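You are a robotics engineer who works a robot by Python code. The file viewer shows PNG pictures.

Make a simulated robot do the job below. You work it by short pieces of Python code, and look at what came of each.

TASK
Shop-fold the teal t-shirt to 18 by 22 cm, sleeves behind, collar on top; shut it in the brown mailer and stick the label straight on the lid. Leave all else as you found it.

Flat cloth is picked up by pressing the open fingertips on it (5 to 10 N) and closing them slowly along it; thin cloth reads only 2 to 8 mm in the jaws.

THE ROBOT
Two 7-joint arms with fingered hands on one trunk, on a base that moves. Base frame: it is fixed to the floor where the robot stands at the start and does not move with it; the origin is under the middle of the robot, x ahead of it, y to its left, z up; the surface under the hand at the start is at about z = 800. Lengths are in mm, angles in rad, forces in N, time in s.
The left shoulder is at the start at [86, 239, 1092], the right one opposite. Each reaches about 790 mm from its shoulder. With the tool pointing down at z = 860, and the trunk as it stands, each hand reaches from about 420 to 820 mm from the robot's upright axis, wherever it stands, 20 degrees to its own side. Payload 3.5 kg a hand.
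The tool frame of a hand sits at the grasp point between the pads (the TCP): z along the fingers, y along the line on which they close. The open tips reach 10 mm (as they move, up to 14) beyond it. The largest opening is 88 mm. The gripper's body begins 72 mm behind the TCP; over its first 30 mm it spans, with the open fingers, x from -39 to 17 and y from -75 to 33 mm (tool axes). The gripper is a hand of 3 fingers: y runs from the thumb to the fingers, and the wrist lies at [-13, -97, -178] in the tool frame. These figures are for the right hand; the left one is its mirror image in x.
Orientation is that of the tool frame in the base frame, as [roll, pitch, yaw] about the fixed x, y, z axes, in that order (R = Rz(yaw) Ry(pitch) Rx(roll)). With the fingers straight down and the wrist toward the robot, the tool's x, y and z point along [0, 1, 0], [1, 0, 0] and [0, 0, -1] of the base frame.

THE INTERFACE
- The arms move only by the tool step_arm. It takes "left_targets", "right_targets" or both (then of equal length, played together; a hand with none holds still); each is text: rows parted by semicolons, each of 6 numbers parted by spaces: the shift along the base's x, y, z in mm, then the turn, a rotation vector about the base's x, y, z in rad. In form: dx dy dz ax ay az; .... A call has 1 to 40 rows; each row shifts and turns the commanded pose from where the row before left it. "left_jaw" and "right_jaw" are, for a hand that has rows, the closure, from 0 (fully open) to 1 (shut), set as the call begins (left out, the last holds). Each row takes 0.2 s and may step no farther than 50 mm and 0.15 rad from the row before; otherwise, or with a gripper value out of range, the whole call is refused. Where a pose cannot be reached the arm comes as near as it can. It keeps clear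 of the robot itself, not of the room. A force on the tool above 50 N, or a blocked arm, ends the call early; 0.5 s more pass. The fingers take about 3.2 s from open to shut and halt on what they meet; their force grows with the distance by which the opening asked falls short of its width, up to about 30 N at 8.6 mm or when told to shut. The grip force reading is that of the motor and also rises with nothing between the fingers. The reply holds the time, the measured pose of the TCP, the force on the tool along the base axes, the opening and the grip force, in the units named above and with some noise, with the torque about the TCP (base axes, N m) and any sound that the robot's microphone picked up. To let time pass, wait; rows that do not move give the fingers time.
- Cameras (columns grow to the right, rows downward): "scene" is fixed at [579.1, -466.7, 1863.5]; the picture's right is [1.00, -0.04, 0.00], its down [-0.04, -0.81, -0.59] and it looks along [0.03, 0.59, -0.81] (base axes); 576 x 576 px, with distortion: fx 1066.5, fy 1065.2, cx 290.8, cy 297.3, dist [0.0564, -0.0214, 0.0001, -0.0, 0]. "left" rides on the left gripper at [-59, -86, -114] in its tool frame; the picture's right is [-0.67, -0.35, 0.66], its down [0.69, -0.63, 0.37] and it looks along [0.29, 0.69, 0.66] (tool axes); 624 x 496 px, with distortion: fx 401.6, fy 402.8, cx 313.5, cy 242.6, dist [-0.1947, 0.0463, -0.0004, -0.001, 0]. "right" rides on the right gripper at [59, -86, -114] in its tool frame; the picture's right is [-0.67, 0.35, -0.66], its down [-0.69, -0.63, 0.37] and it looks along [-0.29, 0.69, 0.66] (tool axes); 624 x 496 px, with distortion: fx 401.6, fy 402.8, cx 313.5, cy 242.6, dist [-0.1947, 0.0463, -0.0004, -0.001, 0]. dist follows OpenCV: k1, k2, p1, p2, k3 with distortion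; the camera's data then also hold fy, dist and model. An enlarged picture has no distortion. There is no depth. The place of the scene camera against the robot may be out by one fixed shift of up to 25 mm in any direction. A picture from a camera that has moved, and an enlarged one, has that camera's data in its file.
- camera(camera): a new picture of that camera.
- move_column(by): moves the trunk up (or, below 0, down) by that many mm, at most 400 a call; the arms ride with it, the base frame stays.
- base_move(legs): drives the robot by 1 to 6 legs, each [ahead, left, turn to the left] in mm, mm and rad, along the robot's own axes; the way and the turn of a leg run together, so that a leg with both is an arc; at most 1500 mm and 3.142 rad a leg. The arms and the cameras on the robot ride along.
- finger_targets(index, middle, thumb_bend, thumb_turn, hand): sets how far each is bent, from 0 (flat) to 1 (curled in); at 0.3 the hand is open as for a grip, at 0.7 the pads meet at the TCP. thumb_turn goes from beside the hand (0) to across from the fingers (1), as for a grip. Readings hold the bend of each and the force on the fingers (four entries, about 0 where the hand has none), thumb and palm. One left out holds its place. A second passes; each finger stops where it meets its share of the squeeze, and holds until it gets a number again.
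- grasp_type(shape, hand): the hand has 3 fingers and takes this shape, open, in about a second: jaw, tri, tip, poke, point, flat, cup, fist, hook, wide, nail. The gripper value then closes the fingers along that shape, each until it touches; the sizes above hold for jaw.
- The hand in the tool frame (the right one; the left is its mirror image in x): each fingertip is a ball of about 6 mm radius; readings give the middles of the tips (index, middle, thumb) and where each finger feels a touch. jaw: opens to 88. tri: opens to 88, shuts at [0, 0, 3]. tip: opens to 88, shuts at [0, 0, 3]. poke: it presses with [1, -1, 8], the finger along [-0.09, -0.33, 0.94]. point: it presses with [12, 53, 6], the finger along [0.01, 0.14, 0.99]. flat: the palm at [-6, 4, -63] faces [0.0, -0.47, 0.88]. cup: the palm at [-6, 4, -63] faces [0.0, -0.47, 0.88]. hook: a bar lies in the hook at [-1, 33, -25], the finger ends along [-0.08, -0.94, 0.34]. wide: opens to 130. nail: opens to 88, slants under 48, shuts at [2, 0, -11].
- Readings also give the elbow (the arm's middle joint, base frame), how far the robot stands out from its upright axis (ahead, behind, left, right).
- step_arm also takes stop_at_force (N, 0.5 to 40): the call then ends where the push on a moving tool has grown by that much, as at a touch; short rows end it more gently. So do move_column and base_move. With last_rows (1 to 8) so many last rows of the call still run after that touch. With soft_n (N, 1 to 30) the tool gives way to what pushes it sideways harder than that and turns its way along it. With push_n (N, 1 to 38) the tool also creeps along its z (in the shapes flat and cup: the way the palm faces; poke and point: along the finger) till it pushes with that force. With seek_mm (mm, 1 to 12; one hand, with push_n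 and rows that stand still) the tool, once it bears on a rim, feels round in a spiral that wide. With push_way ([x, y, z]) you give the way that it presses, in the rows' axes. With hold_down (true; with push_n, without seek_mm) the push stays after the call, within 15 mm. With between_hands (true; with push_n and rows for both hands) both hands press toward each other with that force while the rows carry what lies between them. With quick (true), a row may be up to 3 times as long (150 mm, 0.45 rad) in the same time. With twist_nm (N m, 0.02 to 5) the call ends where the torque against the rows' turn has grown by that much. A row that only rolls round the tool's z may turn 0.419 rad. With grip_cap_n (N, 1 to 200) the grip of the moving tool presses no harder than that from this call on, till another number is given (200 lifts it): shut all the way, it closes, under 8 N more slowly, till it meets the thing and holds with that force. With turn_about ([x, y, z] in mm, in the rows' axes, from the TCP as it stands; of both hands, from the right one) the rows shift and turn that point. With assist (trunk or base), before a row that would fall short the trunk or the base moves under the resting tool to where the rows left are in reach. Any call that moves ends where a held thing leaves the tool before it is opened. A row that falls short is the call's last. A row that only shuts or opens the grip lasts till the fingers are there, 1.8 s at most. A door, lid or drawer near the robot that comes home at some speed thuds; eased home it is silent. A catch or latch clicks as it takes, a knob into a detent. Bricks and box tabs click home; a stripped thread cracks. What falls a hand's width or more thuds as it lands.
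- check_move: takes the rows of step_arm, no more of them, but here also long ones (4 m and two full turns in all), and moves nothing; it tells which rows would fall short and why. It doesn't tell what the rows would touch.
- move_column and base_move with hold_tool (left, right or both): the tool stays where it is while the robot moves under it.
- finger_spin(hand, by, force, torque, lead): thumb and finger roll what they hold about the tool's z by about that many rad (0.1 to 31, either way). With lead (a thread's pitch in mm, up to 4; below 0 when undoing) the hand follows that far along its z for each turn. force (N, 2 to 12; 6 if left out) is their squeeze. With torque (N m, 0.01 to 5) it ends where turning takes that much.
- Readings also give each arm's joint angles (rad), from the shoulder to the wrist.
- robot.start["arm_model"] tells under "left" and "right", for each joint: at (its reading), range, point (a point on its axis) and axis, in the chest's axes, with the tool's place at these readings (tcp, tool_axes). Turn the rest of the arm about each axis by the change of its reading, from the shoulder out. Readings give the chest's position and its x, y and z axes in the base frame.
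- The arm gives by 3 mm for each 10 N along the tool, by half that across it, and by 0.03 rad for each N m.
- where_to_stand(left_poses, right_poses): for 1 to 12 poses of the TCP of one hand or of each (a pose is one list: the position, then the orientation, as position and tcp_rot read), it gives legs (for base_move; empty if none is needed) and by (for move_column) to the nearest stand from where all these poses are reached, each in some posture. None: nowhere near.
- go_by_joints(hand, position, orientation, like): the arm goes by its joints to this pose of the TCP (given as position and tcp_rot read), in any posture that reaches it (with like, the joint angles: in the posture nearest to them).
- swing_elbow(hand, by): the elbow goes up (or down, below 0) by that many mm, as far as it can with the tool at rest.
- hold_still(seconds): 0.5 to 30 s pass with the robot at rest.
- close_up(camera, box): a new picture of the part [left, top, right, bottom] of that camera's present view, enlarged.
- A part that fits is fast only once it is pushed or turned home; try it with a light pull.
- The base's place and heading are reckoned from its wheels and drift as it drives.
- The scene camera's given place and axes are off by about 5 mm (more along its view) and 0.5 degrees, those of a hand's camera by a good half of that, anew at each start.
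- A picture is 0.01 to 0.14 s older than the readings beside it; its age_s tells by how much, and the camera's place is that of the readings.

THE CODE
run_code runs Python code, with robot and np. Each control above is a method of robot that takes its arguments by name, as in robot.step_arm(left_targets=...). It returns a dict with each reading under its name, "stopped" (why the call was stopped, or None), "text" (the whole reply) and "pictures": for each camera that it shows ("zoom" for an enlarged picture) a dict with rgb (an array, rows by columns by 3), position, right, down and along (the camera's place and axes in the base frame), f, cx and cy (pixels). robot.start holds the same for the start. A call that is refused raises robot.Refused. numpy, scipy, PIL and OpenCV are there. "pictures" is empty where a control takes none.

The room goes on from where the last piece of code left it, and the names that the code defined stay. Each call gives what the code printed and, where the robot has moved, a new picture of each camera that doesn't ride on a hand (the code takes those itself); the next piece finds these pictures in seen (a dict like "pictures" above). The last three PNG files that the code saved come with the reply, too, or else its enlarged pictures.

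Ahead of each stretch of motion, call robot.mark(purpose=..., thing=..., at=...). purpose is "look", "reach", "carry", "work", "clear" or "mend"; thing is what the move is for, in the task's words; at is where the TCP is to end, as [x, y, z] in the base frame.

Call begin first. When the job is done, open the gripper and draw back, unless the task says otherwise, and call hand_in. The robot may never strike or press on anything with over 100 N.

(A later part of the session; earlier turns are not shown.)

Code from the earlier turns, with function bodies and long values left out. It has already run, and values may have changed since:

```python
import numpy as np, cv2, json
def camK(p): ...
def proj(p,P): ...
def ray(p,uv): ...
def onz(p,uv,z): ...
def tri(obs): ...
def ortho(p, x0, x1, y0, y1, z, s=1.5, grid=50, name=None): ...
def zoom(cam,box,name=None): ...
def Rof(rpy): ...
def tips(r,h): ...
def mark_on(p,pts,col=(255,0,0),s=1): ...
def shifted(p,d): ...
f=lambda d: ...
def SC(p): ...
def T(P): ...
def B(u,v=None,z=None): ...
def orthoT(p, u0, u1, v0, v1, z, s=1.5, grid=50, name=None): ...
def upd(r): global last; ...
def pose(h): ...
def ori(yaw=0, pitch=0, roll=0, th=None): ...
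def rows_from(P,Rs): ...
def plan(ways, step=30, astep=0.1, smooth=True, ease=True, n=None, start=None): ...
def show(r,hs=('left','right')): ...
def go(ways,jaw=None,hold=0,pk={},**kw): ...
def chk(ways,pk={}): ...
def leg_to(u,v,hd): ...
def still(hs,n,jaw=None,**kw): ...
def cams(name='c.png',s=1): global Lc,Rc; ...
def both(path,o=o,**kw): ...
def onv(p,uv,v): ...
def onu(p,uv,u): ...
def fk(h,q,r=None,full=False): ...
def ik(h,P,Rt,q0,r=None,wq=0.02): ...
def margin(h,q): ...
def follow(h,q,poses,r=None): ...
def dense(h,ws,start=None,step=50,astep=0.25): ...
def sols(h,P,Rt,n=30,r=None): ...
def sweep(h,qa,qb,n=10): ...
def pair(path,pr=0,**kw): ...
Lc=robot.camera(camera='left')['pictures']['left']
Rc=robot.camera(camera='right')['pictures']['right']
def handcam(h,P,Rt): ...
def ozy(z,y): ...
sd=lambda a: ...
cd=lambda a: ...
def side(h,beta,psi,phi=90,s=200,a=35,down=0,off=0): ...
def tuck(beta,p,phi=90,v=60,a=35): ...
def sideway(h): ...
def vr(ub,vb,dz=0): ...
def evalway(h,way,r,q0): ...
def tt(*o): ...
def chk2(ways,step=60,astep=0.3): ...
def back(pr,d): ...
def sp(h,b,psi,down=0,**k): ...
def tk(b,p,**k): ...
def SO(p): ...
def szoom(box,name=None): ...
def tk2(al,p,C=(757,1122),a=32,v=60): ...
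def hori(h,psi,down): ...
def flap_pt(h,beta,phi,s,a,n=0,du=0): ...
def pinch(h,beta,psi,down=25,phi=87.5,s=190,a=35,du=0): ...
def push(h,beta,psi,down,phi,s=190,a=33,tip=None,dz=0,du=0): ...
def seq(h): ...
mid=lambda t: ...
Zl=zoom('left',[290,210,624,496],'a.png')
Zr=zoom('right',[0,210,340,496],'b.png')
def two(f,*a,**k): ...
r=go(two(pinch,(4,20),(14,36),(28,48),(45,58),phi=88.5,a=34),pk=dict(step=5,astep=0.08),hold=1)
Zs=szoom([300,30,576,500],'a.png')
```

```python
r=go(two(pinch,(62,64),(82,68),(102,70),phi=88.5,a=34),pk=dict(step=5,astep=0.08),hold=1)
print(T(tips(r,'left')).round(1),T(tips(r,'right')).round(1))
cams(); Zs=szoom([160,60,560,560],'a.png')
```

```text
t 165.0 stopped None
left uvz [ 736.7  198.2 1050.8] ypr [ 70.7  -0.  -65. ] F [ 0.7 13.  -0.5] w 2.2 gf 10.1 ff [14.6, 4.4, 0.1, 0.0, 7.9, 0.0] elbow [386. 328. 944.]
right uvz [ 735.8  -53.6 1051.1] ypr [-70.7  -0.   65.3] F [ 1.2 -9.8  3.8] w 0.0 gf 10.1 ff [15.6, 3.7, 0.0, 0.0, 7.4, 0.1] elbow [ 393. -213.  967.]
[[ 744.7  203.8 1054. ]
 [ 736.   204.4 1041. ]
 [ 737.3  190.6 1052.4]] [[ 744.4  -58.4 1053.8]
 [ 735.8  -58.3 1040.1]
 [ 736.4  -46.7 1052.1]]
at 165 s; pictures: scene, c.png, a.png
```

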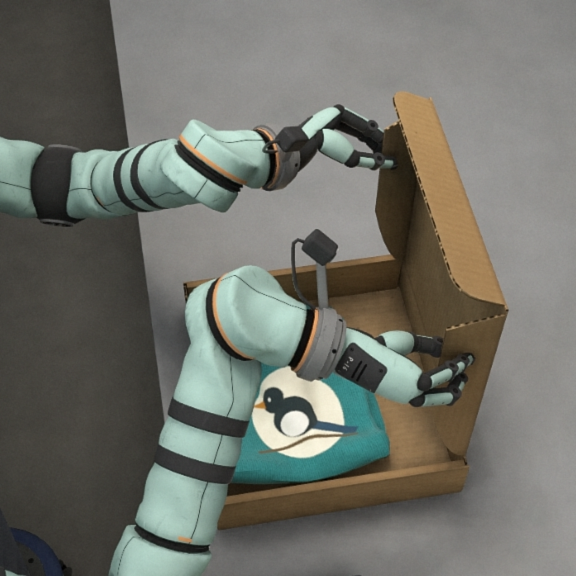

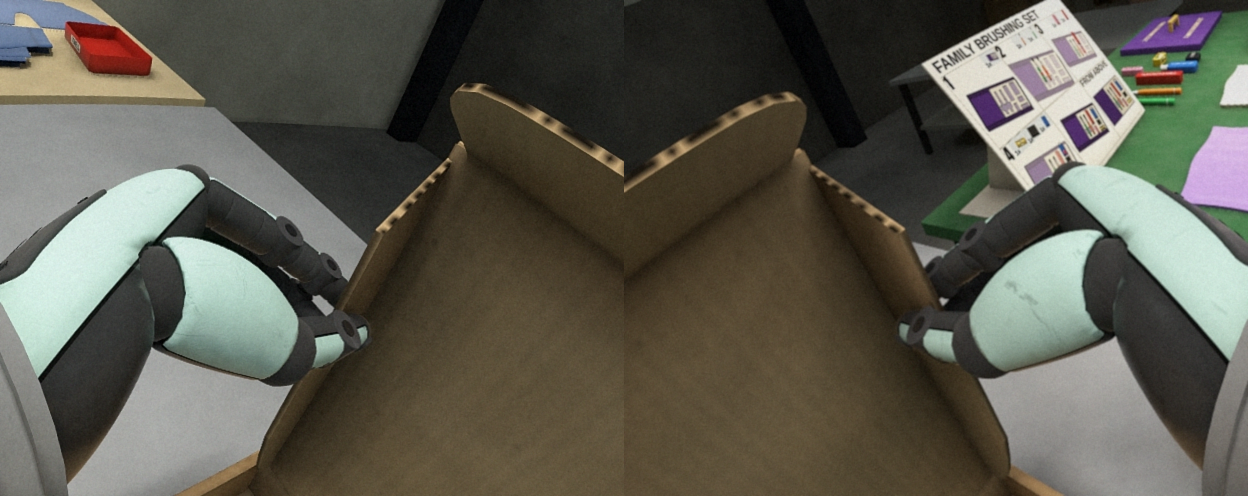

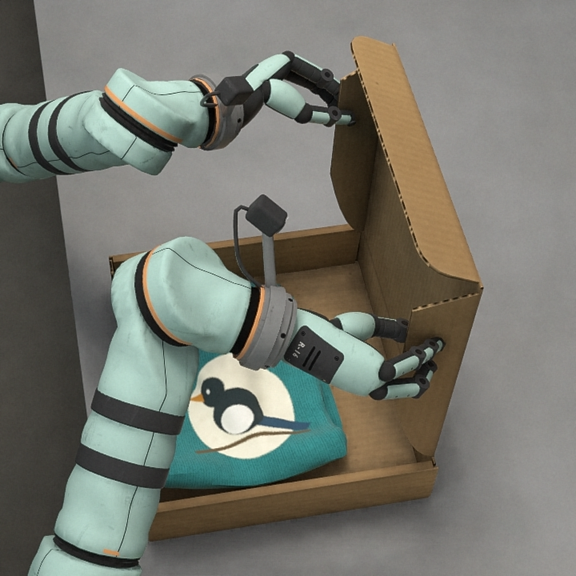

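```python
Zl=zoom('left',[150,330,400,496],'a.png'); Zr=zoom('right',[240,330,480,496],'b.png'); Zs2=szoom([380,380,500,510],'c.png')
print('scene box',T(onz(Zs,[(108,257),(357,225),(437,458)],860)).round(1).tolist(),T(onz(Zs,[(430,495)],800)).round(1).tolist())
print('L',T(onz(Lc,[(255,454),(259,462),(178,495)],860)).round(1).tolist(),'R',T(onz(Rc,[(386,468),(385,475),(436,495)],860)).round(1).tolist())
print('flap corners',tt((Lc,(377,229)),(Zs,(340,79))),tt((Rc,(281,229)),(Zs,(411,307))))
print('lid corners',tt((Lc,(463,143)),(Zs,(393,46))),tt((Rc,(177,151)),(Zs,(484,286))))
```

```text
scene box [[505.1, 224.1, 860.0], [763.5, 219.5, 860.0], [771.2, -55.4, 860.0]] [[770.6, -62.9, 800.0]]
L [[770.5, 215.7, 860.0], [769.5, 208.9, 860.0], [705.9, 217.1, 860.0]] R [[754.3, -66.3, 860.0], [751.9, -61.5, 860.0], [712.7, -67.2, 860.0]]
flap corners (array([ 721.3,  190. , 1103.9]), [2.1, 2.1]) (array([ 717.9,  -48.4, 1099.4]), [3.5, 3.5])
lid corners (array([ 768.7,  200. , 1125.2]), [2.0, 2.0]) (array([ 769.8,  -54.6, 1120.4]), [4.0, 4.0])
at 165 s; pictures: a.png, b.png, c.png
```

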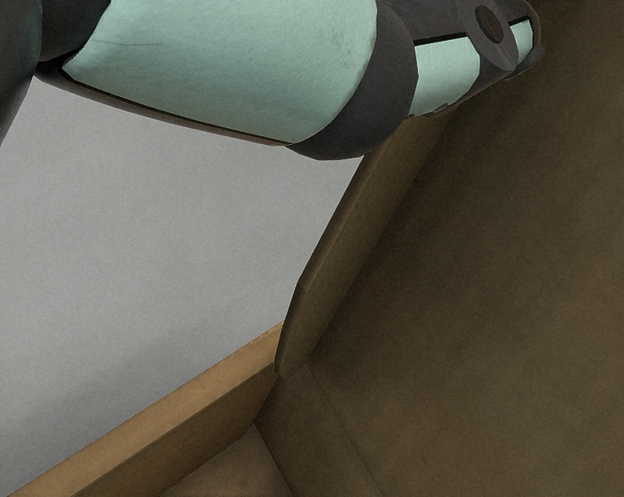

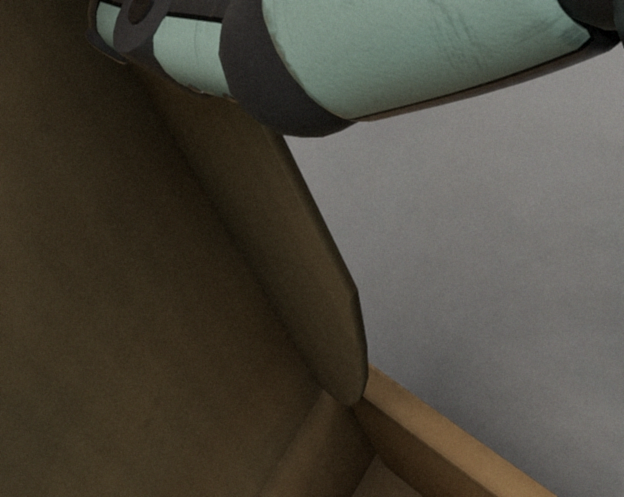

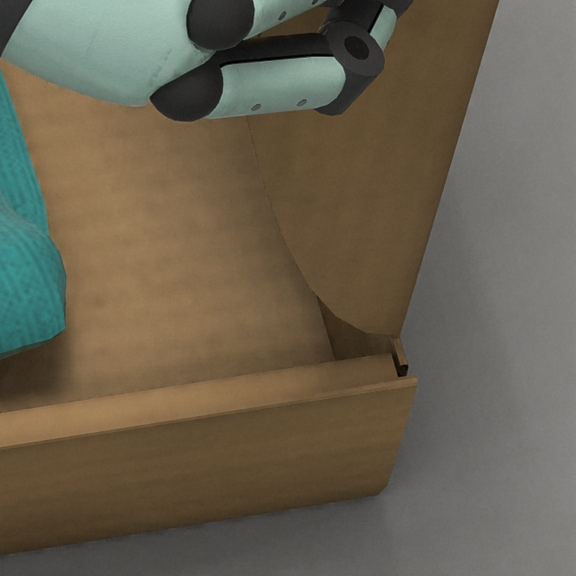

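```python
UH=771.
w=two(pinch,(118,74),phi=89.5,a=32,s=187)
r=go(w,pk=dict(step=4,astep=0.08))
robot.mark(purpose='reach',thing='brown mailer lid',at=list(push('right',45,10,45,89)[0]))
r=go(two(pinch,(100,70),phi=89.5,a=34,s=187),pk=dict(n=8,ease=False),jaw={'left':0.45,'right':0.45})
print(r['left_fingertips'],r['right_fingertips'])
Zs=szoom([160,60,560,560],'a.png'); cams()
```

```text
t 166.5 stopped None
left uvz [ 738.   189.2 1050.6] ypr [ 74.3  -0.1 -65.4] F [-0.9 15.4  3.9] w 2.0 gf 10.4 ff [17.6, 3.6, 0.0, 0.0, 8.0, 0.0] elbow [385. 301. 941.]
right uvz [ 738.8  -47.3 1049.1] ypr [-74.3  -0.3  64.9] F [  2.1 -12.8   4.4] w 0.0 gf 10.0 ff [21.1, 3.8, 0.0, 0.1, 10.2, 0.1] elbow [ 390. -172.  952.]
t 168.6 stopped None
left uvz [ 734.6  192.5 1043.3] ypr [ 68.9  -0.1 -64.6] F [0.7 1.8 0. ] w 50.4 gf 0.0 ff [1.0, 1.4, 0.0, 0.0, 0.0, 0.0] elbow [380. 320. 933.]
right uvz [ 734.5  -47.2 1043.8] ypr [-69.    0.1  64.5] F [3.6 1.9 2.7] w 50.0 gf 0.0 ff [0.2, 1.7, 0.1, 0.0, 0.0, 0.1] elbow [ 378. -170.  932.]
[[-4.8, 30.5, 3.7], [9.0, 31.2, 3.3], [-0.6, -31.4, 2.8]] [[4.7, 31.3, 4.6], [-9.1, 29.4, 3.1], [-0.4, -30.7, 3.0]]
at 169 s; pictures: scene, a.png, c.png
```

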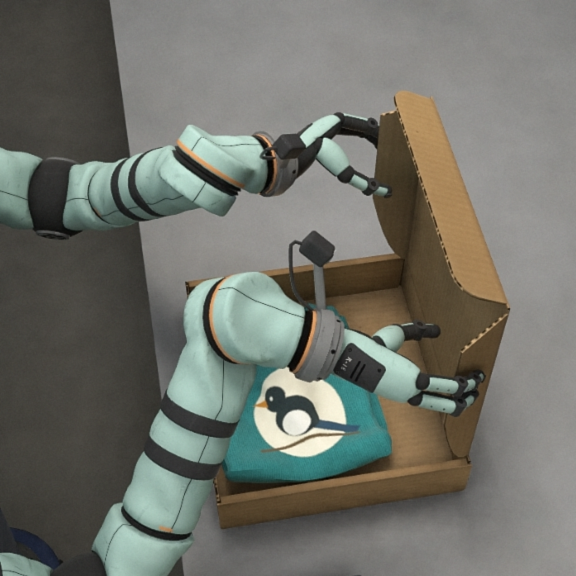

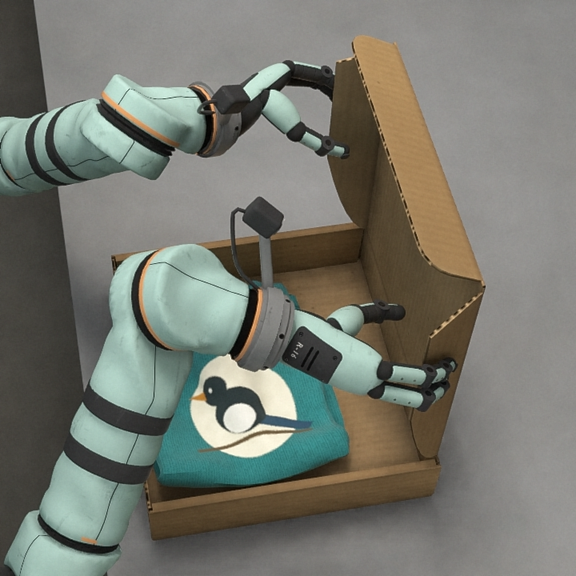

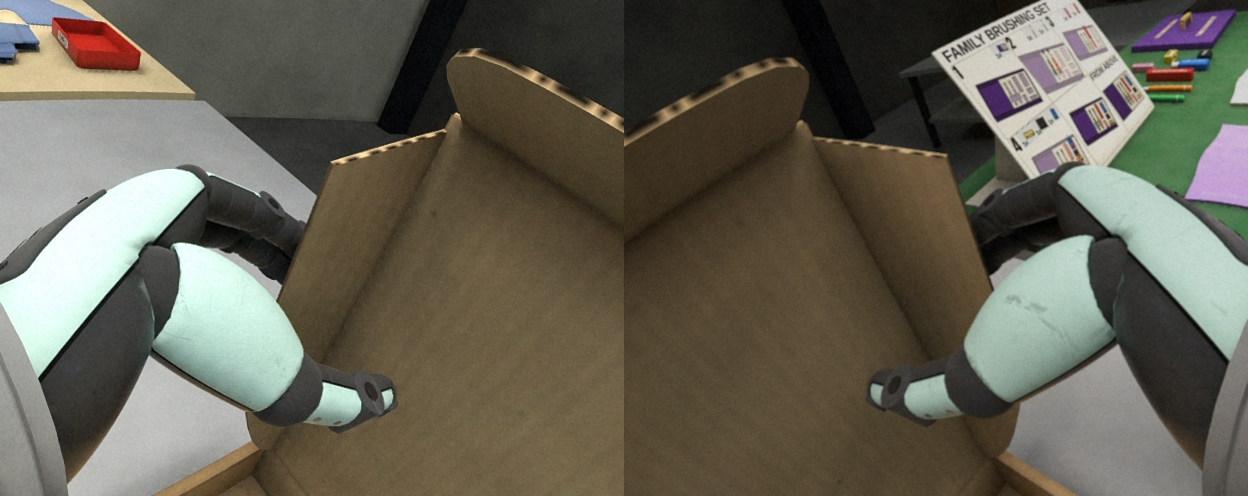

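```python
def push2(h,beta,psi,down,phi,s=190,a=35,dz=0,du=0,n=7):
    Rt=hori(h,psi,down); tip=[-4.8,30.5,3.7] if h=='left' else [4.8,30.5,3.7]
    return flap_pt(h,beta,phi,s,a,n,du)-Rt.apply(tip)+[0,0,dz],Rt
w={h:[push2(h,48,58,28,89.5,a=33),push2(h,42,35,36,89.5,a=34),push2(h,42,10,45,89.5)] for h in ('left','right')}
c=chk(w,pk=dict(step=15,astep=0.11))
if 'every row' in c['text']:
    r=go(w,pk=dict(step=15,astep=0.11))
    print(T(tips(r,'left')).round(1),T(tips(r,'right')).round(1))
    Zs=szoom([160,60,560,560],'a.png'); cams()
```

```text
every row is in reach
left fingertips at the last pose, as now bent (base frame): [[713.0, 332.0, 1050.0], [709.0, 341.0, 1040.0], [654.0, 318.0, 1047.0]]
right fingertips at the last pose, as now bent (base frame): [[757.0, 12.0, 1050.0], [755.0, 2.0, 1040.0], [695.0, 10.0, 1047.0]]
t 171.7 stopped None
left uvz [ 720.4  234.7 1049.1] ypr [  9.9  -0.2 -44.7] F [ 0.  -3.5 -0.3] w 49.2 gf 0.1 ff [0.0, 0.1, 0.0, 0.0, 0.0, 0.0] elbow [384. 434. 998.]
right uvz [ 720.3  -90.7 1049.6] ypr [-9.9  0.1 45.3] F [-0.3  3.5 -0.7] w 49.4 gf 0.0 ff [0.0, 0.0, 0.0, 0.0, 0.0, 0.0] elbow [ 382. -287.  995.]
[[ 750.2  234.5 1050. ]
 [ 750.4  244.1 1040.3]
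 [ 689.9  226.9 1047.6]] [[ 750.9  -90.1 1050. ]
 [ 748.6  -99.9 1041. ]
 [ 690.4  -83.6 1047.2]]
at 172 s; pictures: scene, a.png, c.png
```

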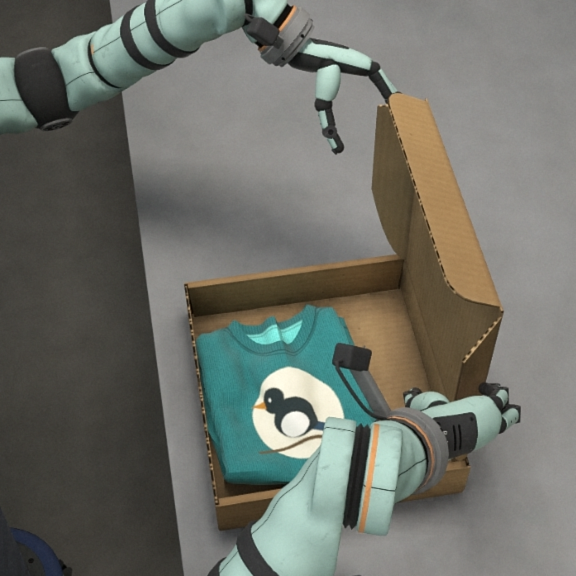

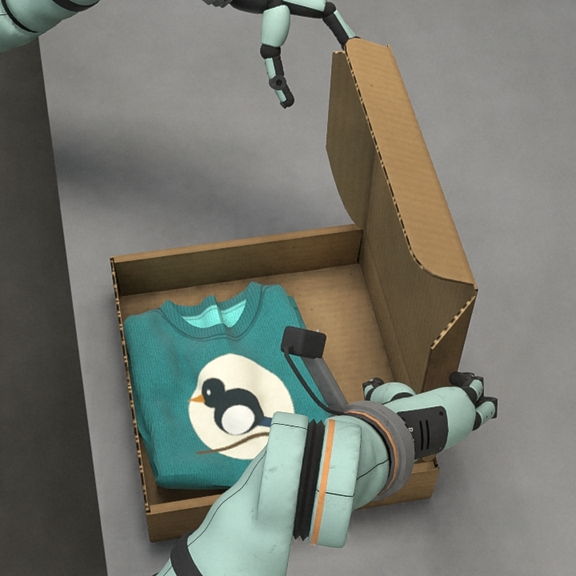

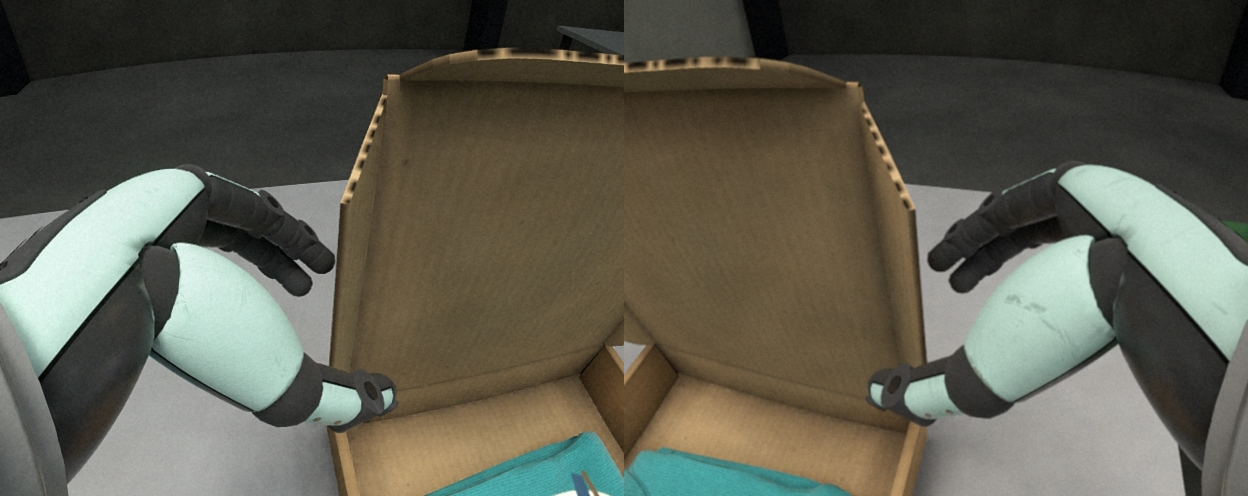

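```python
print('scene box',T(onz(Zs,[(110,258),(360,226),(438,462),(147,511)],860)).round(1).tolist(),T(onz(Zs,[(431,497),(150,541)],800)).round(1).tolist())
print('flap corners L',tt((Lc,(344,205)),(Zs,(334,53))),'R',tt((Rc,(288,208)),(Zs,(431,349))))
print('lid corners L',tt((Lc,(388,76)),(Zs,(387,45))),'R',tt((Rc,(234,83)),(Zs,(477,287))))
print('L 860',T(onz(Lc,[(333,434),(346,433),(340,495),(357,495),(606,345)],860)).round(1).tolist())
print('R 860',T(onz(Rc,[(302,426),(286,424),(288,495),(272,495),(30,343)],860)).round(1).tolist())
```

```text
scene box [[506.9, 222.5, 860.0], [766.3, 217.6, 860.0], [771.0, -59.5, 860.0], [505.6, -60.4, 860.0]] [[771.0, -65.1, 800.0], [504.8, -61.9, 800.0]]
flap corners L (array([ 725.3,  230.5, 1098. ]), [0.3, 0.3]) R (array([ 724.9,  -86.2, 1098.1]), [2.6, 2.6])
lid corners L (array([ 764.4,  206. , 1123.5]), [0.5, 0.5]) R (array([ 766.7,  -55.4, 1121.3]), [3.8, 3.8])
L 860 [[746.1, 219.1, 860.0], [745.0, 208.9, 860.0], [699.4, 223.8, 860.0], [696.9, 211.9, 860.0], [765.1, -67.5, 860.0]]
R 860 [[754.8, -77.4, 860.0], [754.1, -64.5, 860.0], [700.5, -78.2, 860.0], [698.2, -67.0, 860.0], [773.0, 208.0, 860.0]]
at 172 s; pictures: none, as the robot has not moved
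```

```python
UH,VC=769.,73.5
robot.mark(purpose='work',thing='brown mailer lid',at=list(push2('right',103,0,45,15,a=31)[0]))
w={h:[push2(h,59,10,45,89,a=36.5),push2(h,80,9,45,88.5,a=34.5),push2(h,103,7,45,87,a=32,dz=-1)] for h in ('left','right')}
r=go(w,pk=dict(step=6))
print(T(tips(r,'left')).round(1),T(tips(r,'right')).round(1))
Zs=szoom([160,60,560,560],'a.png'); cams()
```

```text
t 174.0 stopped None
left uvz [ 695.2  206.9 1046.7] ypr [  7.3   0.3 -45. ] F [0.9 3.2 1.1] w 49.0 gf 0.2 ff [4.0, 0.1, 0.0, 0.0, 0.0, 0.0] elbow [379. 434. 987.]
right uvz [ 695.3  -60.5 1047. ] ypr [-7.5 -0.1 44.7] F [ 0.9 -3.1  1.2] w 49.2 gf 0.2 ff [5.1, 0.0, 0.0, 0.0, 0.0, 0.1] elbow [ 380. -285.  987.]
[[ 724.9  205.4 1047.9]
 [ 725.7  214.9 1038.2]
 [ 664.4  200.6 1045. ]] [[ 725.1  -58.9 1048.3]
 [ 723.8  -68.6 1038.3]
 [ 665.1  -54.7 1044.6]]
at 174 s; pictures: scene, a.png, c.png
```

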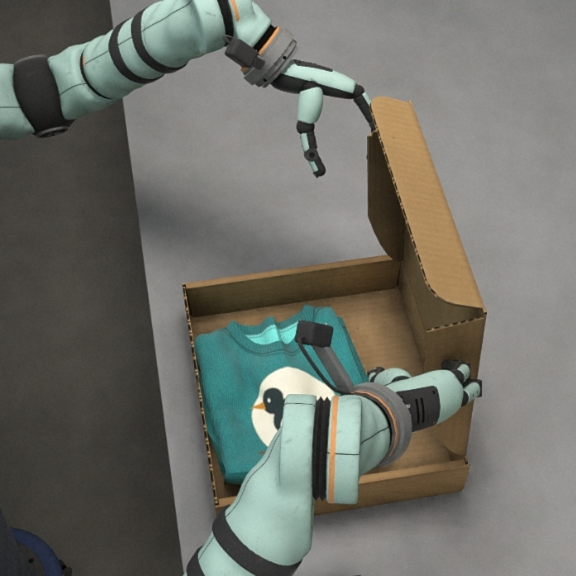

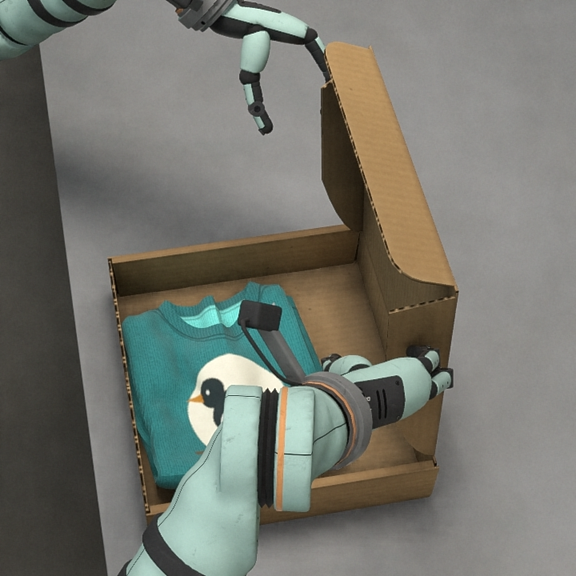

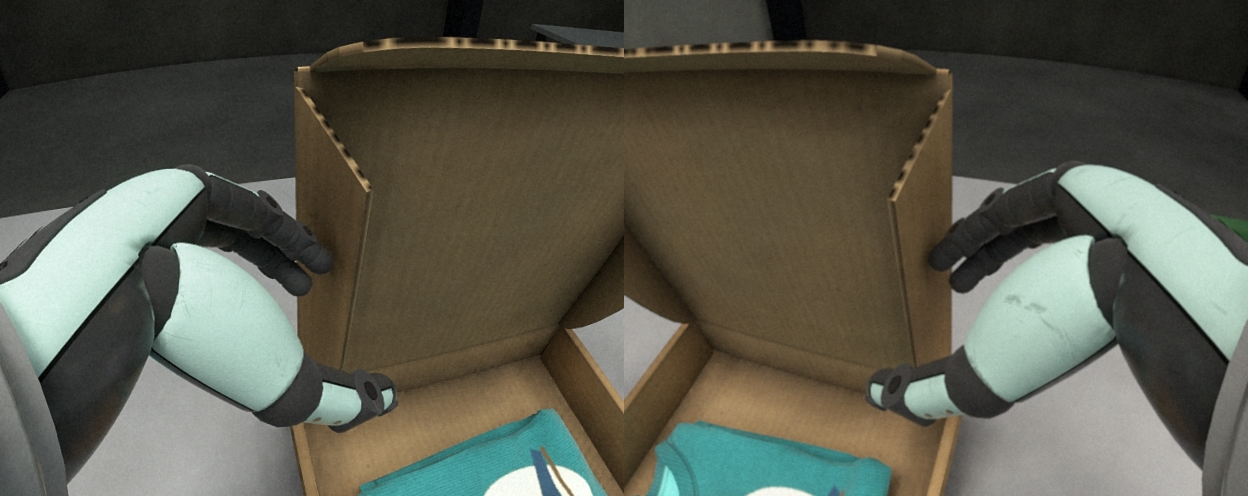

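```python
w={h:[push2(h,103,psi,45,phi,a=32,dz=dz,du=-1) for phi,psi,dz in ((80,6,-1.5),(72,4,-1.5),(63,2,-1),(54,1,-1),(45,0,-0.5))] for h in ('left','right')}
c=chk(w,pk=dict(step=12))
if 'every row' in c['text']:
    r=go(w,pk=dict(step=12))
    print(T(tips(r,'left')).round(1),T(tips(r,'right')).round(1))
    Zs=szoom([160,100,560,560],'a.png'); cams()
```

```text
every row is in reach
left fingertips at the last pose, as now bent (base frame): [[578.0, 284.0, 971.0], [576.0, 293.0, 961.0], [517.0, 279.0, 967.0]]
right fingertips at the last pose, as now bent (base frame): [[612.0, 26.0, 971.0], [614.0, 17.0, 961.0], [552.0, 14.0, 967.0]]
t 177.1 stopped None
left uvz [580.3 209.2 969.4] ypr [ -0.3  -0.1 -45.1] F [ 2.5 -2.2  2.6] w 48.8 gf 0.1 ff [0.0, 0.0, 0.0, 0.0, 0.0, 0.0] elbow [296. 481. 915.]
right uvz [579.7 -61.3 969.4] ypr [ 0.4 -0.1 45.2] F [-0.4  3.6  2.7] w 49.6 gf 0.0 ff [0.0, 0.0, 0.1, 0.0, 0.1, 0.0] elbow [ 297. -330.  911.]
[[609.5 203.8 970.4]
 [611.5 213.1 960.6]
 [548.9 207.  967.9]] [[609.3 -55.1 970.3]
 [609.1 -65.3 960.7]
 [549.  -59.7 967.1]]
at 177 s; pictures: scene, a.png, c.png
```

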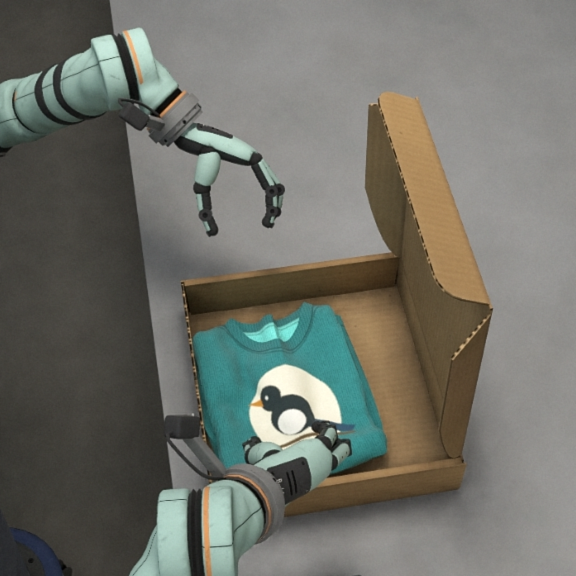

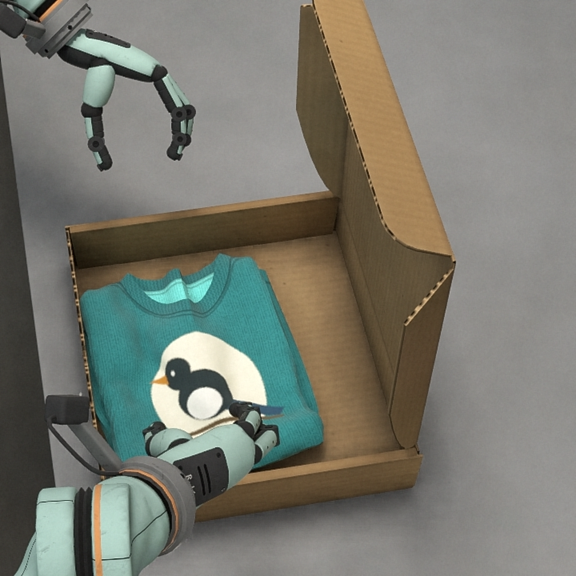

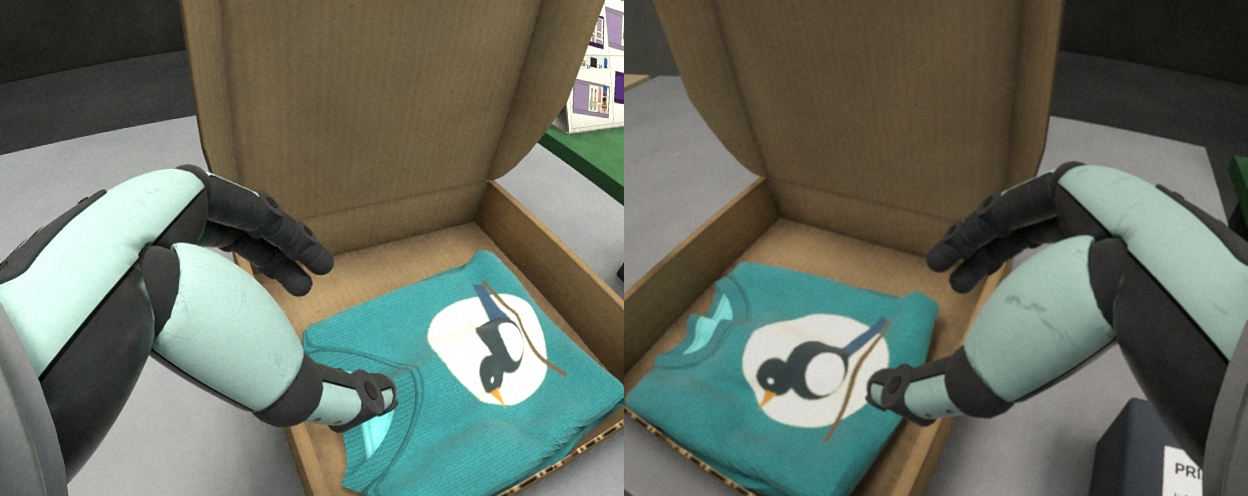

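```python
UH,VC=765.,75.
robot.mark(purpose='mend',thing='brown mailer lid',at=list(pinch('right',60,58,down=15)[0]))
w={h:[(back(pinch(h,60,40,down=25,phi=88),90)[0]+[0,0,-30],hori(h,30,30)),back(pinch(h,60,58,down=15,phi=88),50)] for h in ('left','right')}
c=chk(w,pk=dict(step=22,astep=0.11))
if 'every row' in c['text']:
    r=go(w,pk=dict(step=22,astep=0.11),jaw={'left':0.55,'right':0.55})
    Zs=szoom([160,60,560,560],'a.png'); cams()
```

```text
every row is in reach
left fingertips at the last pose, as now bent (base frame): [[662.0, 366.0, 1066.0], [658.0, 367.0, 1053.0], [635.0, 311.0, 1062.0]]
right fingertips at the last pose, as now bent (base frame): [[716.0, -28.0, 1066.0], [713.0, -31.0, 1053.0], [676.0, 18.0, 1061.0]]
t 180.5 stopped None
left uvz [ 685.   250.8 1062.5] ypr [ 57.8   0.1 -75. ] F [-0.6  0.3 -1.7] w 39.6 gf 0.0 ff [0.0, 0.0, 0.0, 0.0, 0.1, 0.0] elbow [330. 378. 884.]
right uvz [ 685.5 -100.5 1062.9] ypr [-58.3   0.2  75. ] F [1.6 2.1 2.6] w 39.2 gf 0.0 ff [0.1, 0.0, 0.0, 0.0, 0.1, 0.0] elbow [ 329. -220.  881.]
at 181 s; pictures: scene, a.png, c.png
```

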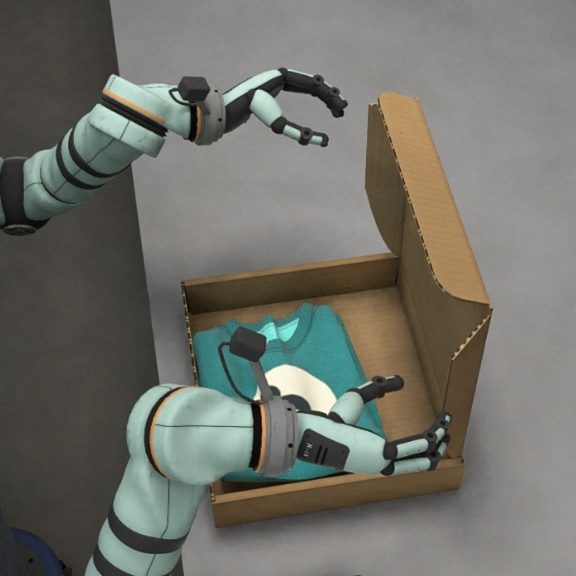

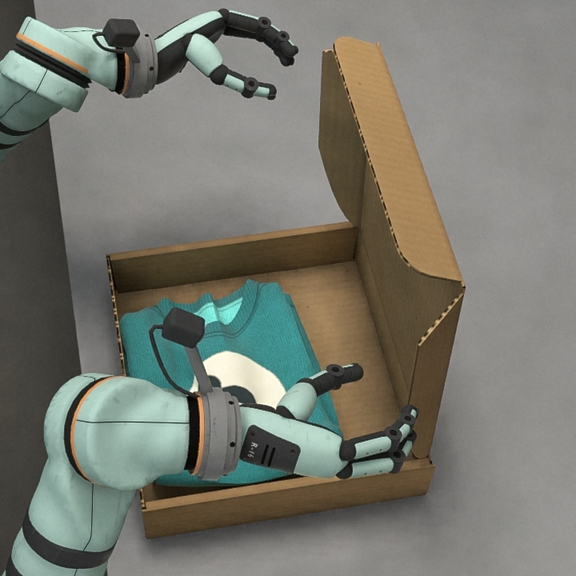

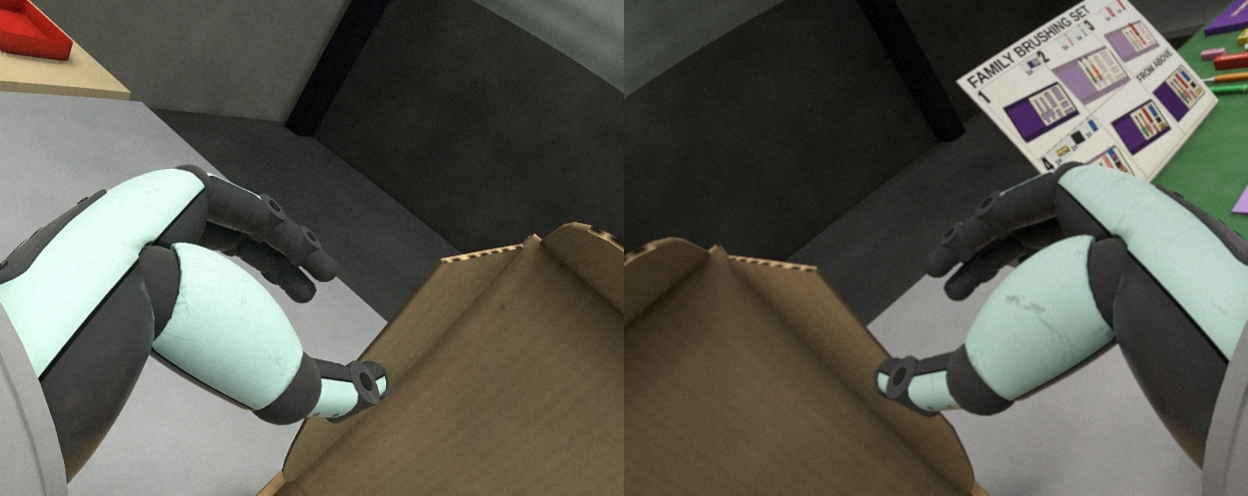

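```python
print('scene box',T(onz(Zs,[(106,255),(355,224),(433,460)],860)).round(1).tolist(),T(onz(Zs,[(426,493),(146,538)],800)).round(1).tolist())
print('flap corners L',tt((Lc,(442,260)),(Zs,(323,52))),'R',tt((Rc,(193,267)),(Zs,(419,344))))
print('lid corners L',tt((Lc,(536,235)),(Zs,(378,43))),'R',tt((Rc,(93,246)),(Zs,(465,286))))
print('own cams',T(onz(Lc,[(442,260)],1097.5)).round(1),T(onz(Rc,[(193,267)],1097.5)).round(1))
```

```text
scene box [[503.4, 227.0, 860.0], [761.8, 221.1, 860.0], [767.1, -56.7, 860.0]] [[767.4, -60.3, 800.0], [501.5, -58.3, 800.0]]
flap corners L (array([ 715.9,  232.5, 1098.4]), [0.7, 0.7]) R (array([ 717.9,  -79.7, 1094.6]), [3.8, 3.8])
lid corners L (array([ 756.8,  207.4, 1124.1]), [1.7, 1.7]) R (array([ 758.5,  -51.1, 1119.1]), [3.4, 3.4])
own cams [[ 717.   232.1 1097.5]] [[ 702.7  -82.3 1097.5]]
at 181 s; pictures: none, as the robot has not moved
```

```python
UH,VC=764.5,77.
r=go(two(pinch,(59,60),down=15,phi=88.3,s=192,a=35),pk=dict(step=14),jaw={'left':0.72,'right':0.72})
r=still(('left','right'),5,jaw=1.0,grip_cap_n=10)
print(T(tips(r,'left')).round(1),T(tips(r,'right')).round(1))
robot.mark(purpose='work',thing='brown mailer lid',at=list(pinch('right',98,70,down=0,phi=35,s=192)[0]))
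def pd(h,beta,psi,down,phi,a=34,dz=0): P,Rt=pinch(h,beta,psi,down=down,phi=phi,s=192,a=a); return P+[0,0,dz],Rt
w={h:[pd(h,80,67,15,88,34.5),pd(h,99,72,15,85,dz=-0.5),pd(h,99,72,13,77,dz=-1),pd(h,99,72,10,68,dz=-1),pd(h,99,72,7,60,dz=-1)] for h in ('left','right')}
c=chk(w,pk=dict(step=9))
if 'every row' in c['text']:
    r=go(w,pk=dict(step=9))
    print(T(tips(r,'left')).round(1),T(tips(r,'right')).round(1))
    Zs=szoom([160,60,560,560],'a.png'); cams()
```

```text
t 182.1 stopped None
left uvz [ 726.7  227.1 1051.5] ypr [ 60.3  -0.1 -74.8] F [-2.1 -0.1 -1.7] w 25.0 gf 0.1 ff [0.0, 0.0, 0.0, 0.0, 0.0, 0.1] elbow [349. 353. 897.]
right uvz [ 726.7  -73.2 1051.1] ypr [-59.8   0.1  74.8] F [2.1 1.9 2.3] w 25.2 gf 0.0 ff [0.0, 0.1, 0.1, 0.0, 0.1, 0.0] elbow [ 348. -201.  897.]
t 184.9 stopped None
left uvz [ 726.7  227.7 1051.2] ypr [ 60.4  -0.1 -74.8] F [-1.9  1.4 -1.8] w 2.2 gf 10.4 ff [6.7, 1.7, 0.0, 0.0, 7.0, 0.0] elbow [349. 353. 897.]
right uvz [ 726.6  -73.5 1051.2] ypr [-59.8   0.   74.8] F [2.4 0.7 2.5] w 0.0 gf 10.0 ff [7.8, 2.5, 0.1, 0.0, 9.0, 0.0] elbow [ 348. -201.  897.]
[[ 735.3  232.1 1056.5]
 [ 730.9  235.1 1041.7]
 [ 727.5  224.  1050.2]] [[ 734.   -75.5 1054.8]
 [ 730.4  -79.4 1041.8]
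 [ 726.   -68.2 1050.3]]
every row is in reach
left fingertips at the last pose, as now bent (base frame): [[611.0, 294.0, 1015.0], [608.0, 295.0, 1000.0], [606.0, 283.0, 1009.0]]
right fingertips at the last pose, as now bent (base frame): [[645.0, 34.0, 1013.0], [643.0, 31.0, 1000.0], [638.0, 42.0, 1009.0]]
t 188.3 stopped None
left uvz [ 636.6  204.5 1010.3] ypr [ 72.1   0.  -83.1] F [0.4 6.7 0.6] w 3.4 gf 10.2 ff [12.5, 1.3, 0.0, 0.1, 8.1, 0.1] elbow [282. 327. 838.]
right uvz [ 636.3  -50.6 1010.1] ypr [-72.4   0.1  83.2] F [ 3.1 -1.5  7.4] w 0.0 gf 10.0 ff [11.1, 2.5, 0.0, 0.0, 9.0, 0.0] elbow [ 280. -170.  837.]
[[ 642.5  211.6 1014.7]
 [ 640.4  212.8 1000.1]
 [ 637.3  200.4 1009.6]] [[ 642.2  -54.6 1015.4]
 [ 639.4  -55.5 1001.5]
 [ 637.1  -44.7 1010.6]]
at 188 s; pictures: scene, a.png, c.png
```

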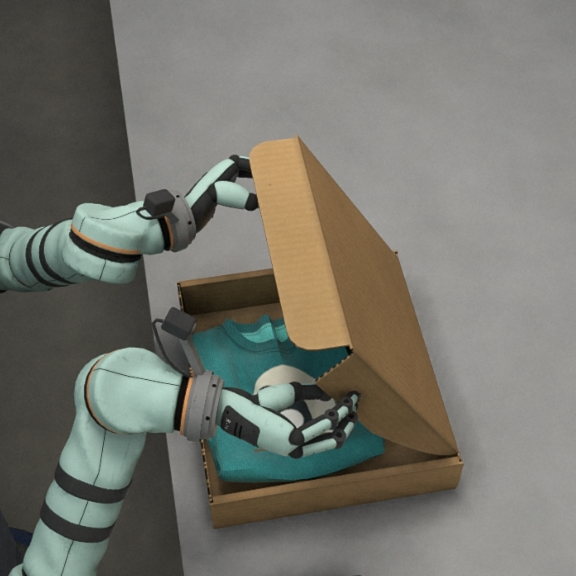

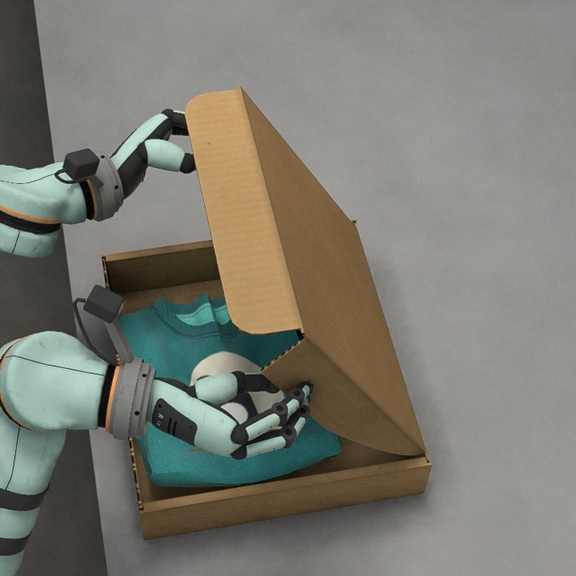

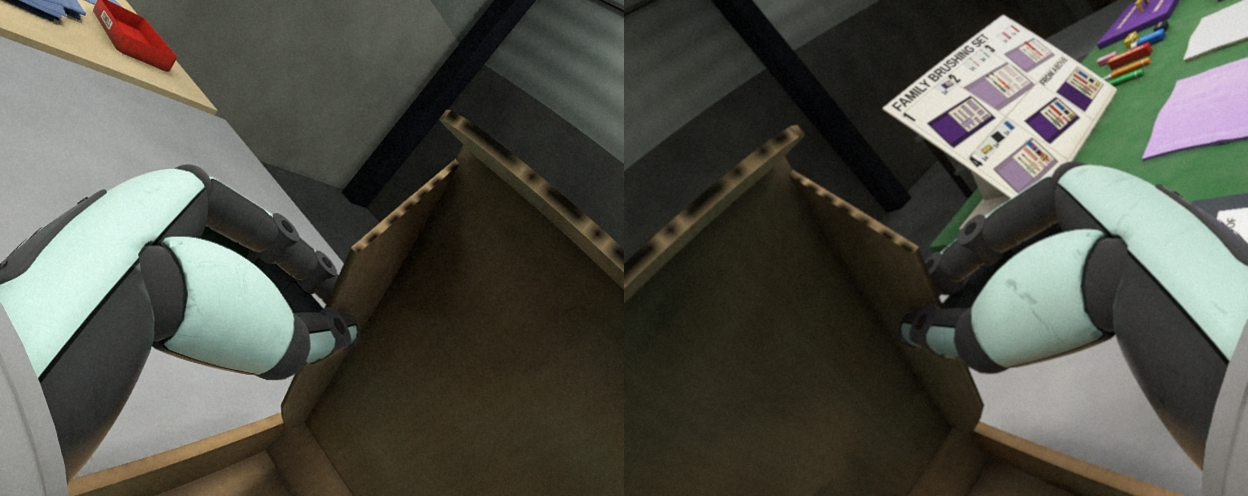

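```python
w={h:[pd(h,99,72,4,51,dz=-1),pd(h,99,71,0,42,dz=-1),pd(h,98,70,-4,33,dz=-1)] for h in ('left','right')}
c=chk(w,pk=dict(step=10))
if 'every row' in c['text']:
    r=go(w,pk=dict(step=10))
    print(T(tips(r,'left')).round(1),T(tips(r,'right')).round(1))
    Zs=szoom([160,160,560,560],'a.png'); cams()
```

```text
every row is in reach
left fingertips at the last pose, as now bent (base frame): [[555.0, 287.0, 939.0], [555.0, 287.0, 925.0], [552.0, 275.0, 934.0]]
right fingertips at the last pose, as now bent (base frame): [[591.0, 26.0, 940.0], [591.0, 26.0, 925.0], [584.0, 35.0, 935.0]]
t 191.2 stopped None
left uvz [582.3 203.9 934.8] ypr [ 70.2   0.1 -94.3] F [0.3 6.8 0.2] w 2.0 gf 9.9 ff [13.2, 1.8, 0.0, 0.1, 9.1, 0.1] elbow [185. 349. 798.]
right uvz [582.6 -50.  935.4] ypr [-70.    0.1  94.1] F [1.  0.3 7.7] w 0.0 gf 9.8 ff [12.3, 3.2, 0.0, 0.1, 10.6, 0.0] elbow [ 188. -199.  798.]
[[589.1 211.9 941.4]
 [589.5 211.  925.9]
 [582.9 199.8 934.4]] [[588.1 -54.8 940.4]
 [589.8 -55.9 926.8]
 [583.4 -43.1 934.4]]
at 191 s; pictures: scene, a.png, c.png
```

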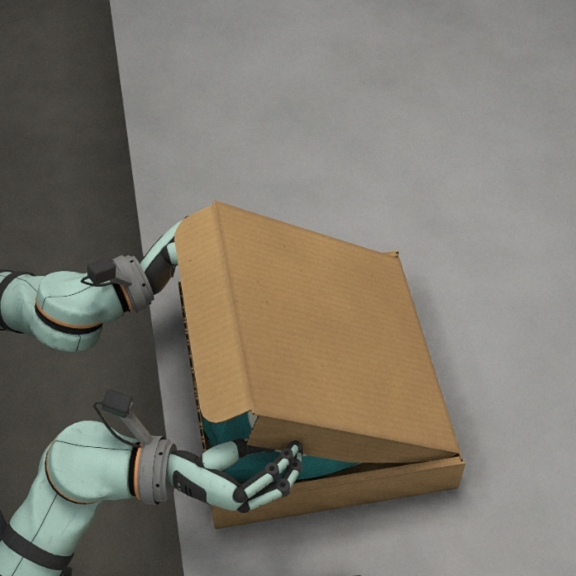

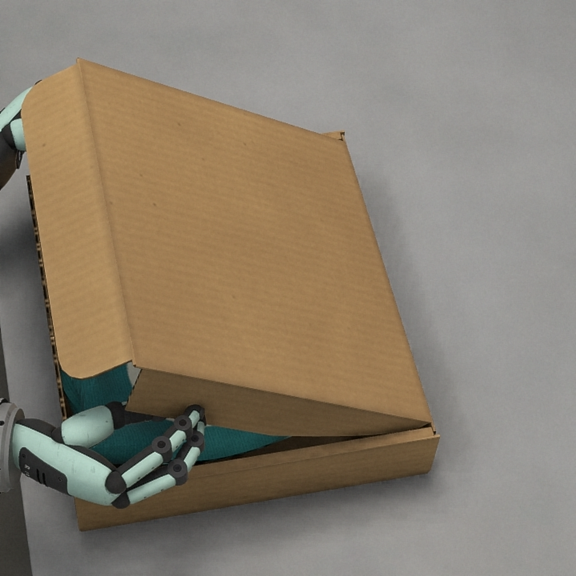

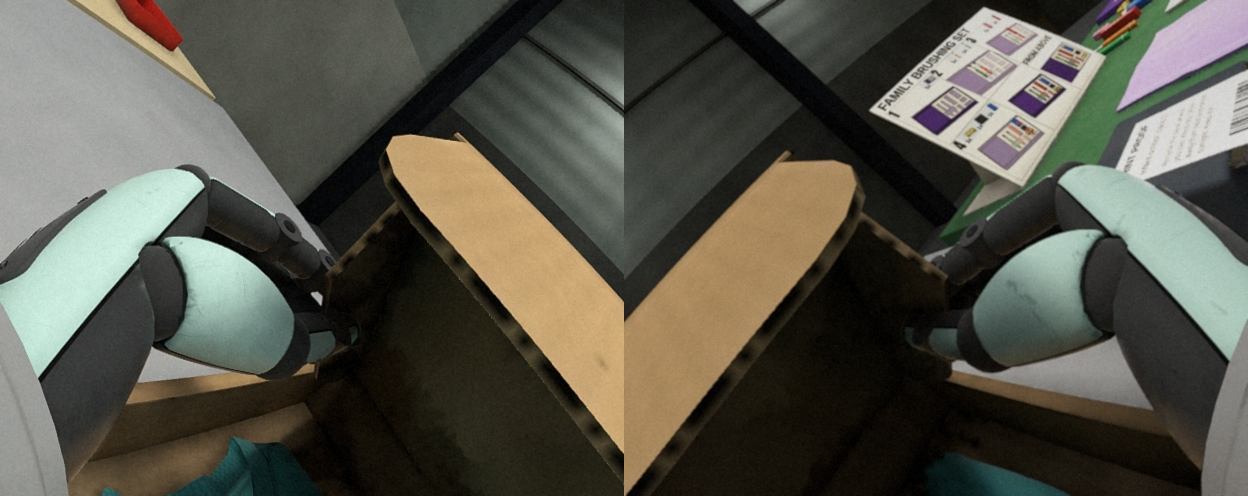

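```python
LL=260.
def strad(phi,b,a=33,D=56,v=45,yaw=0,lift=0,du=0):
    ex=np.array([cd(phi),0,-sd(phi)]); ey=np.array([sd(phi),0,cd(phi)])
    C=np.array([UH+du,v,861.])-LL*ex
    Tm=np.array([-a*cd(b)-7.5*sd(b),-a*sd(b)+7.5*cd(b)]); dy=7.5-Tm[1]; dx=np.sqrt(D*D-dy*dy)
    M=Tm+np.array([dx,dy])/2; p=np.degrees(np.arctan2(dy,dx))-phi
    Rt=ori(yaw,p); return B(C+M[0]*ex+M[1]*ey)-Rt.apply([0,0,3])+[0,0,lift],Rt
robot.mark(purpose='reach',thing='brown mailer lid',at=list(strad(33,60)[0]))
pL,pR=pose('left'),pose('right')
r=go({'left':[(pL[0]+B(0,3,0),pL[1])],'right':[(pR[0]+B(0,-3,0),pR[1])]},pk=dict(n=6,ease=False),jaw={'right':0.5})
pR=pose('right')
w={'right':[back(pR,55),(B(495,-115,960),hori('right',60,25)),(B(490,-85,1045),ori(15,20,25)),(B(525,15,1055),ori(5,8,5)),strad(33,60,lift=14)]}
c=chk(w,pk=dict(step=24,astep=0.12))
if 'every row' in c['text']:
    r=go(w,pk=dict(step=24,astep=0.12))
    print(r['right_fingertips'],T(tips(r,'right')).round(1))
    Zs=szoom([100,130,530,560],'a.png'); cams()
```

```text
t 193.9 stopped None
left uvz [583.  204.5 934.4] ypr [ 69.8   0.2 -94.1] F [-0.1 -1.5  2.6] w 1.6 gf 10.1 ff [5.2, 2.1, 0.0, 0.1, 8.7, 0.1] elbow [185. 352. 798.]
right uvz [583.1 -52.1 934.2] ypr [-69.6   0.   93.8] F [2.8 6.3 3.6] w 44.2 gf 0.2 ff [0.0, 0.0, 0.0, 0.0, 0.1, 0.0] elbow [ 188. -201.  798.]
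right hand would fall short: row 7, 8, 9, 10, 11, 12, 13, 14, 15, 16, 17, 18, 19, 23 (row 7: joint 4 at its end (1 is at the shoulder); short by 13.0 mm and 0.122 rad; another posture of the arm reaches the last pose; with assist the robot looks for a place from which the rows are in reach)
right fingertips at the last pose, as now bent (base frame): [[559.0, 126.0, 1010.0], [561.0, 112.0, 1009.0], [503.0, 114.0, 1008.0]]
at 194 s; pictures: scene
```

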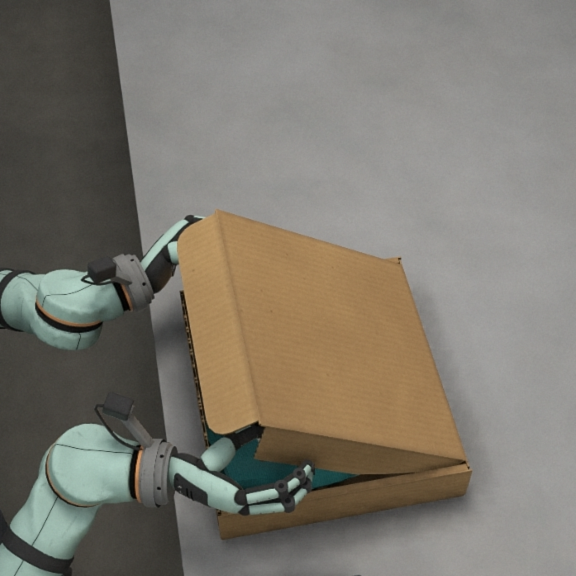

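```python
Zs=szoom([100,130,530,560])
S=SO(robot.camera(camera='scene')['pictures']['scene'])
print(T(onz(S,[(400,258),(470,467),(180,292)],860)).round(1).tolist(),T(onz(S,[(466,495),(221,539)],800)).round(1).tolist(),T(onz(S,[(217,210),(262,424)],1002)).round(1).tolist())
w={'right':[(B(566,-60,911),pR[1]),(B(556,-116,915),hori('right',60,2)),(B(560,-138,975),hori('right',40,30)),(B(560,-100,1055),ori(12,12,25)),(B(548,0,1058),ori(3,6,5)),strad(33,60,lift=14,v=35)]}
c=chk(w,pk=dict(step=24,astep=0.12))
```

```text
[[764.5, 215.4, 860.0], [770.1, -66.3, 860.0], [500.6, 211.8, 860.0]] [[773.0, -69.6, 800.0], [505.6, -72.7, 800.0]] [[551.2, 205.8, 1002.0], [556.2, -57.6, 1002.0]]
every row is in reach
right fingertips at the last pose, as now bent (base frame): [[560.0, 116.0, 1010.0], [562.0, 102.0, 1009.0], [505.0, 104.0, 1008.0]]
at 194 s; pictures: scene, 366_zoom.png
```

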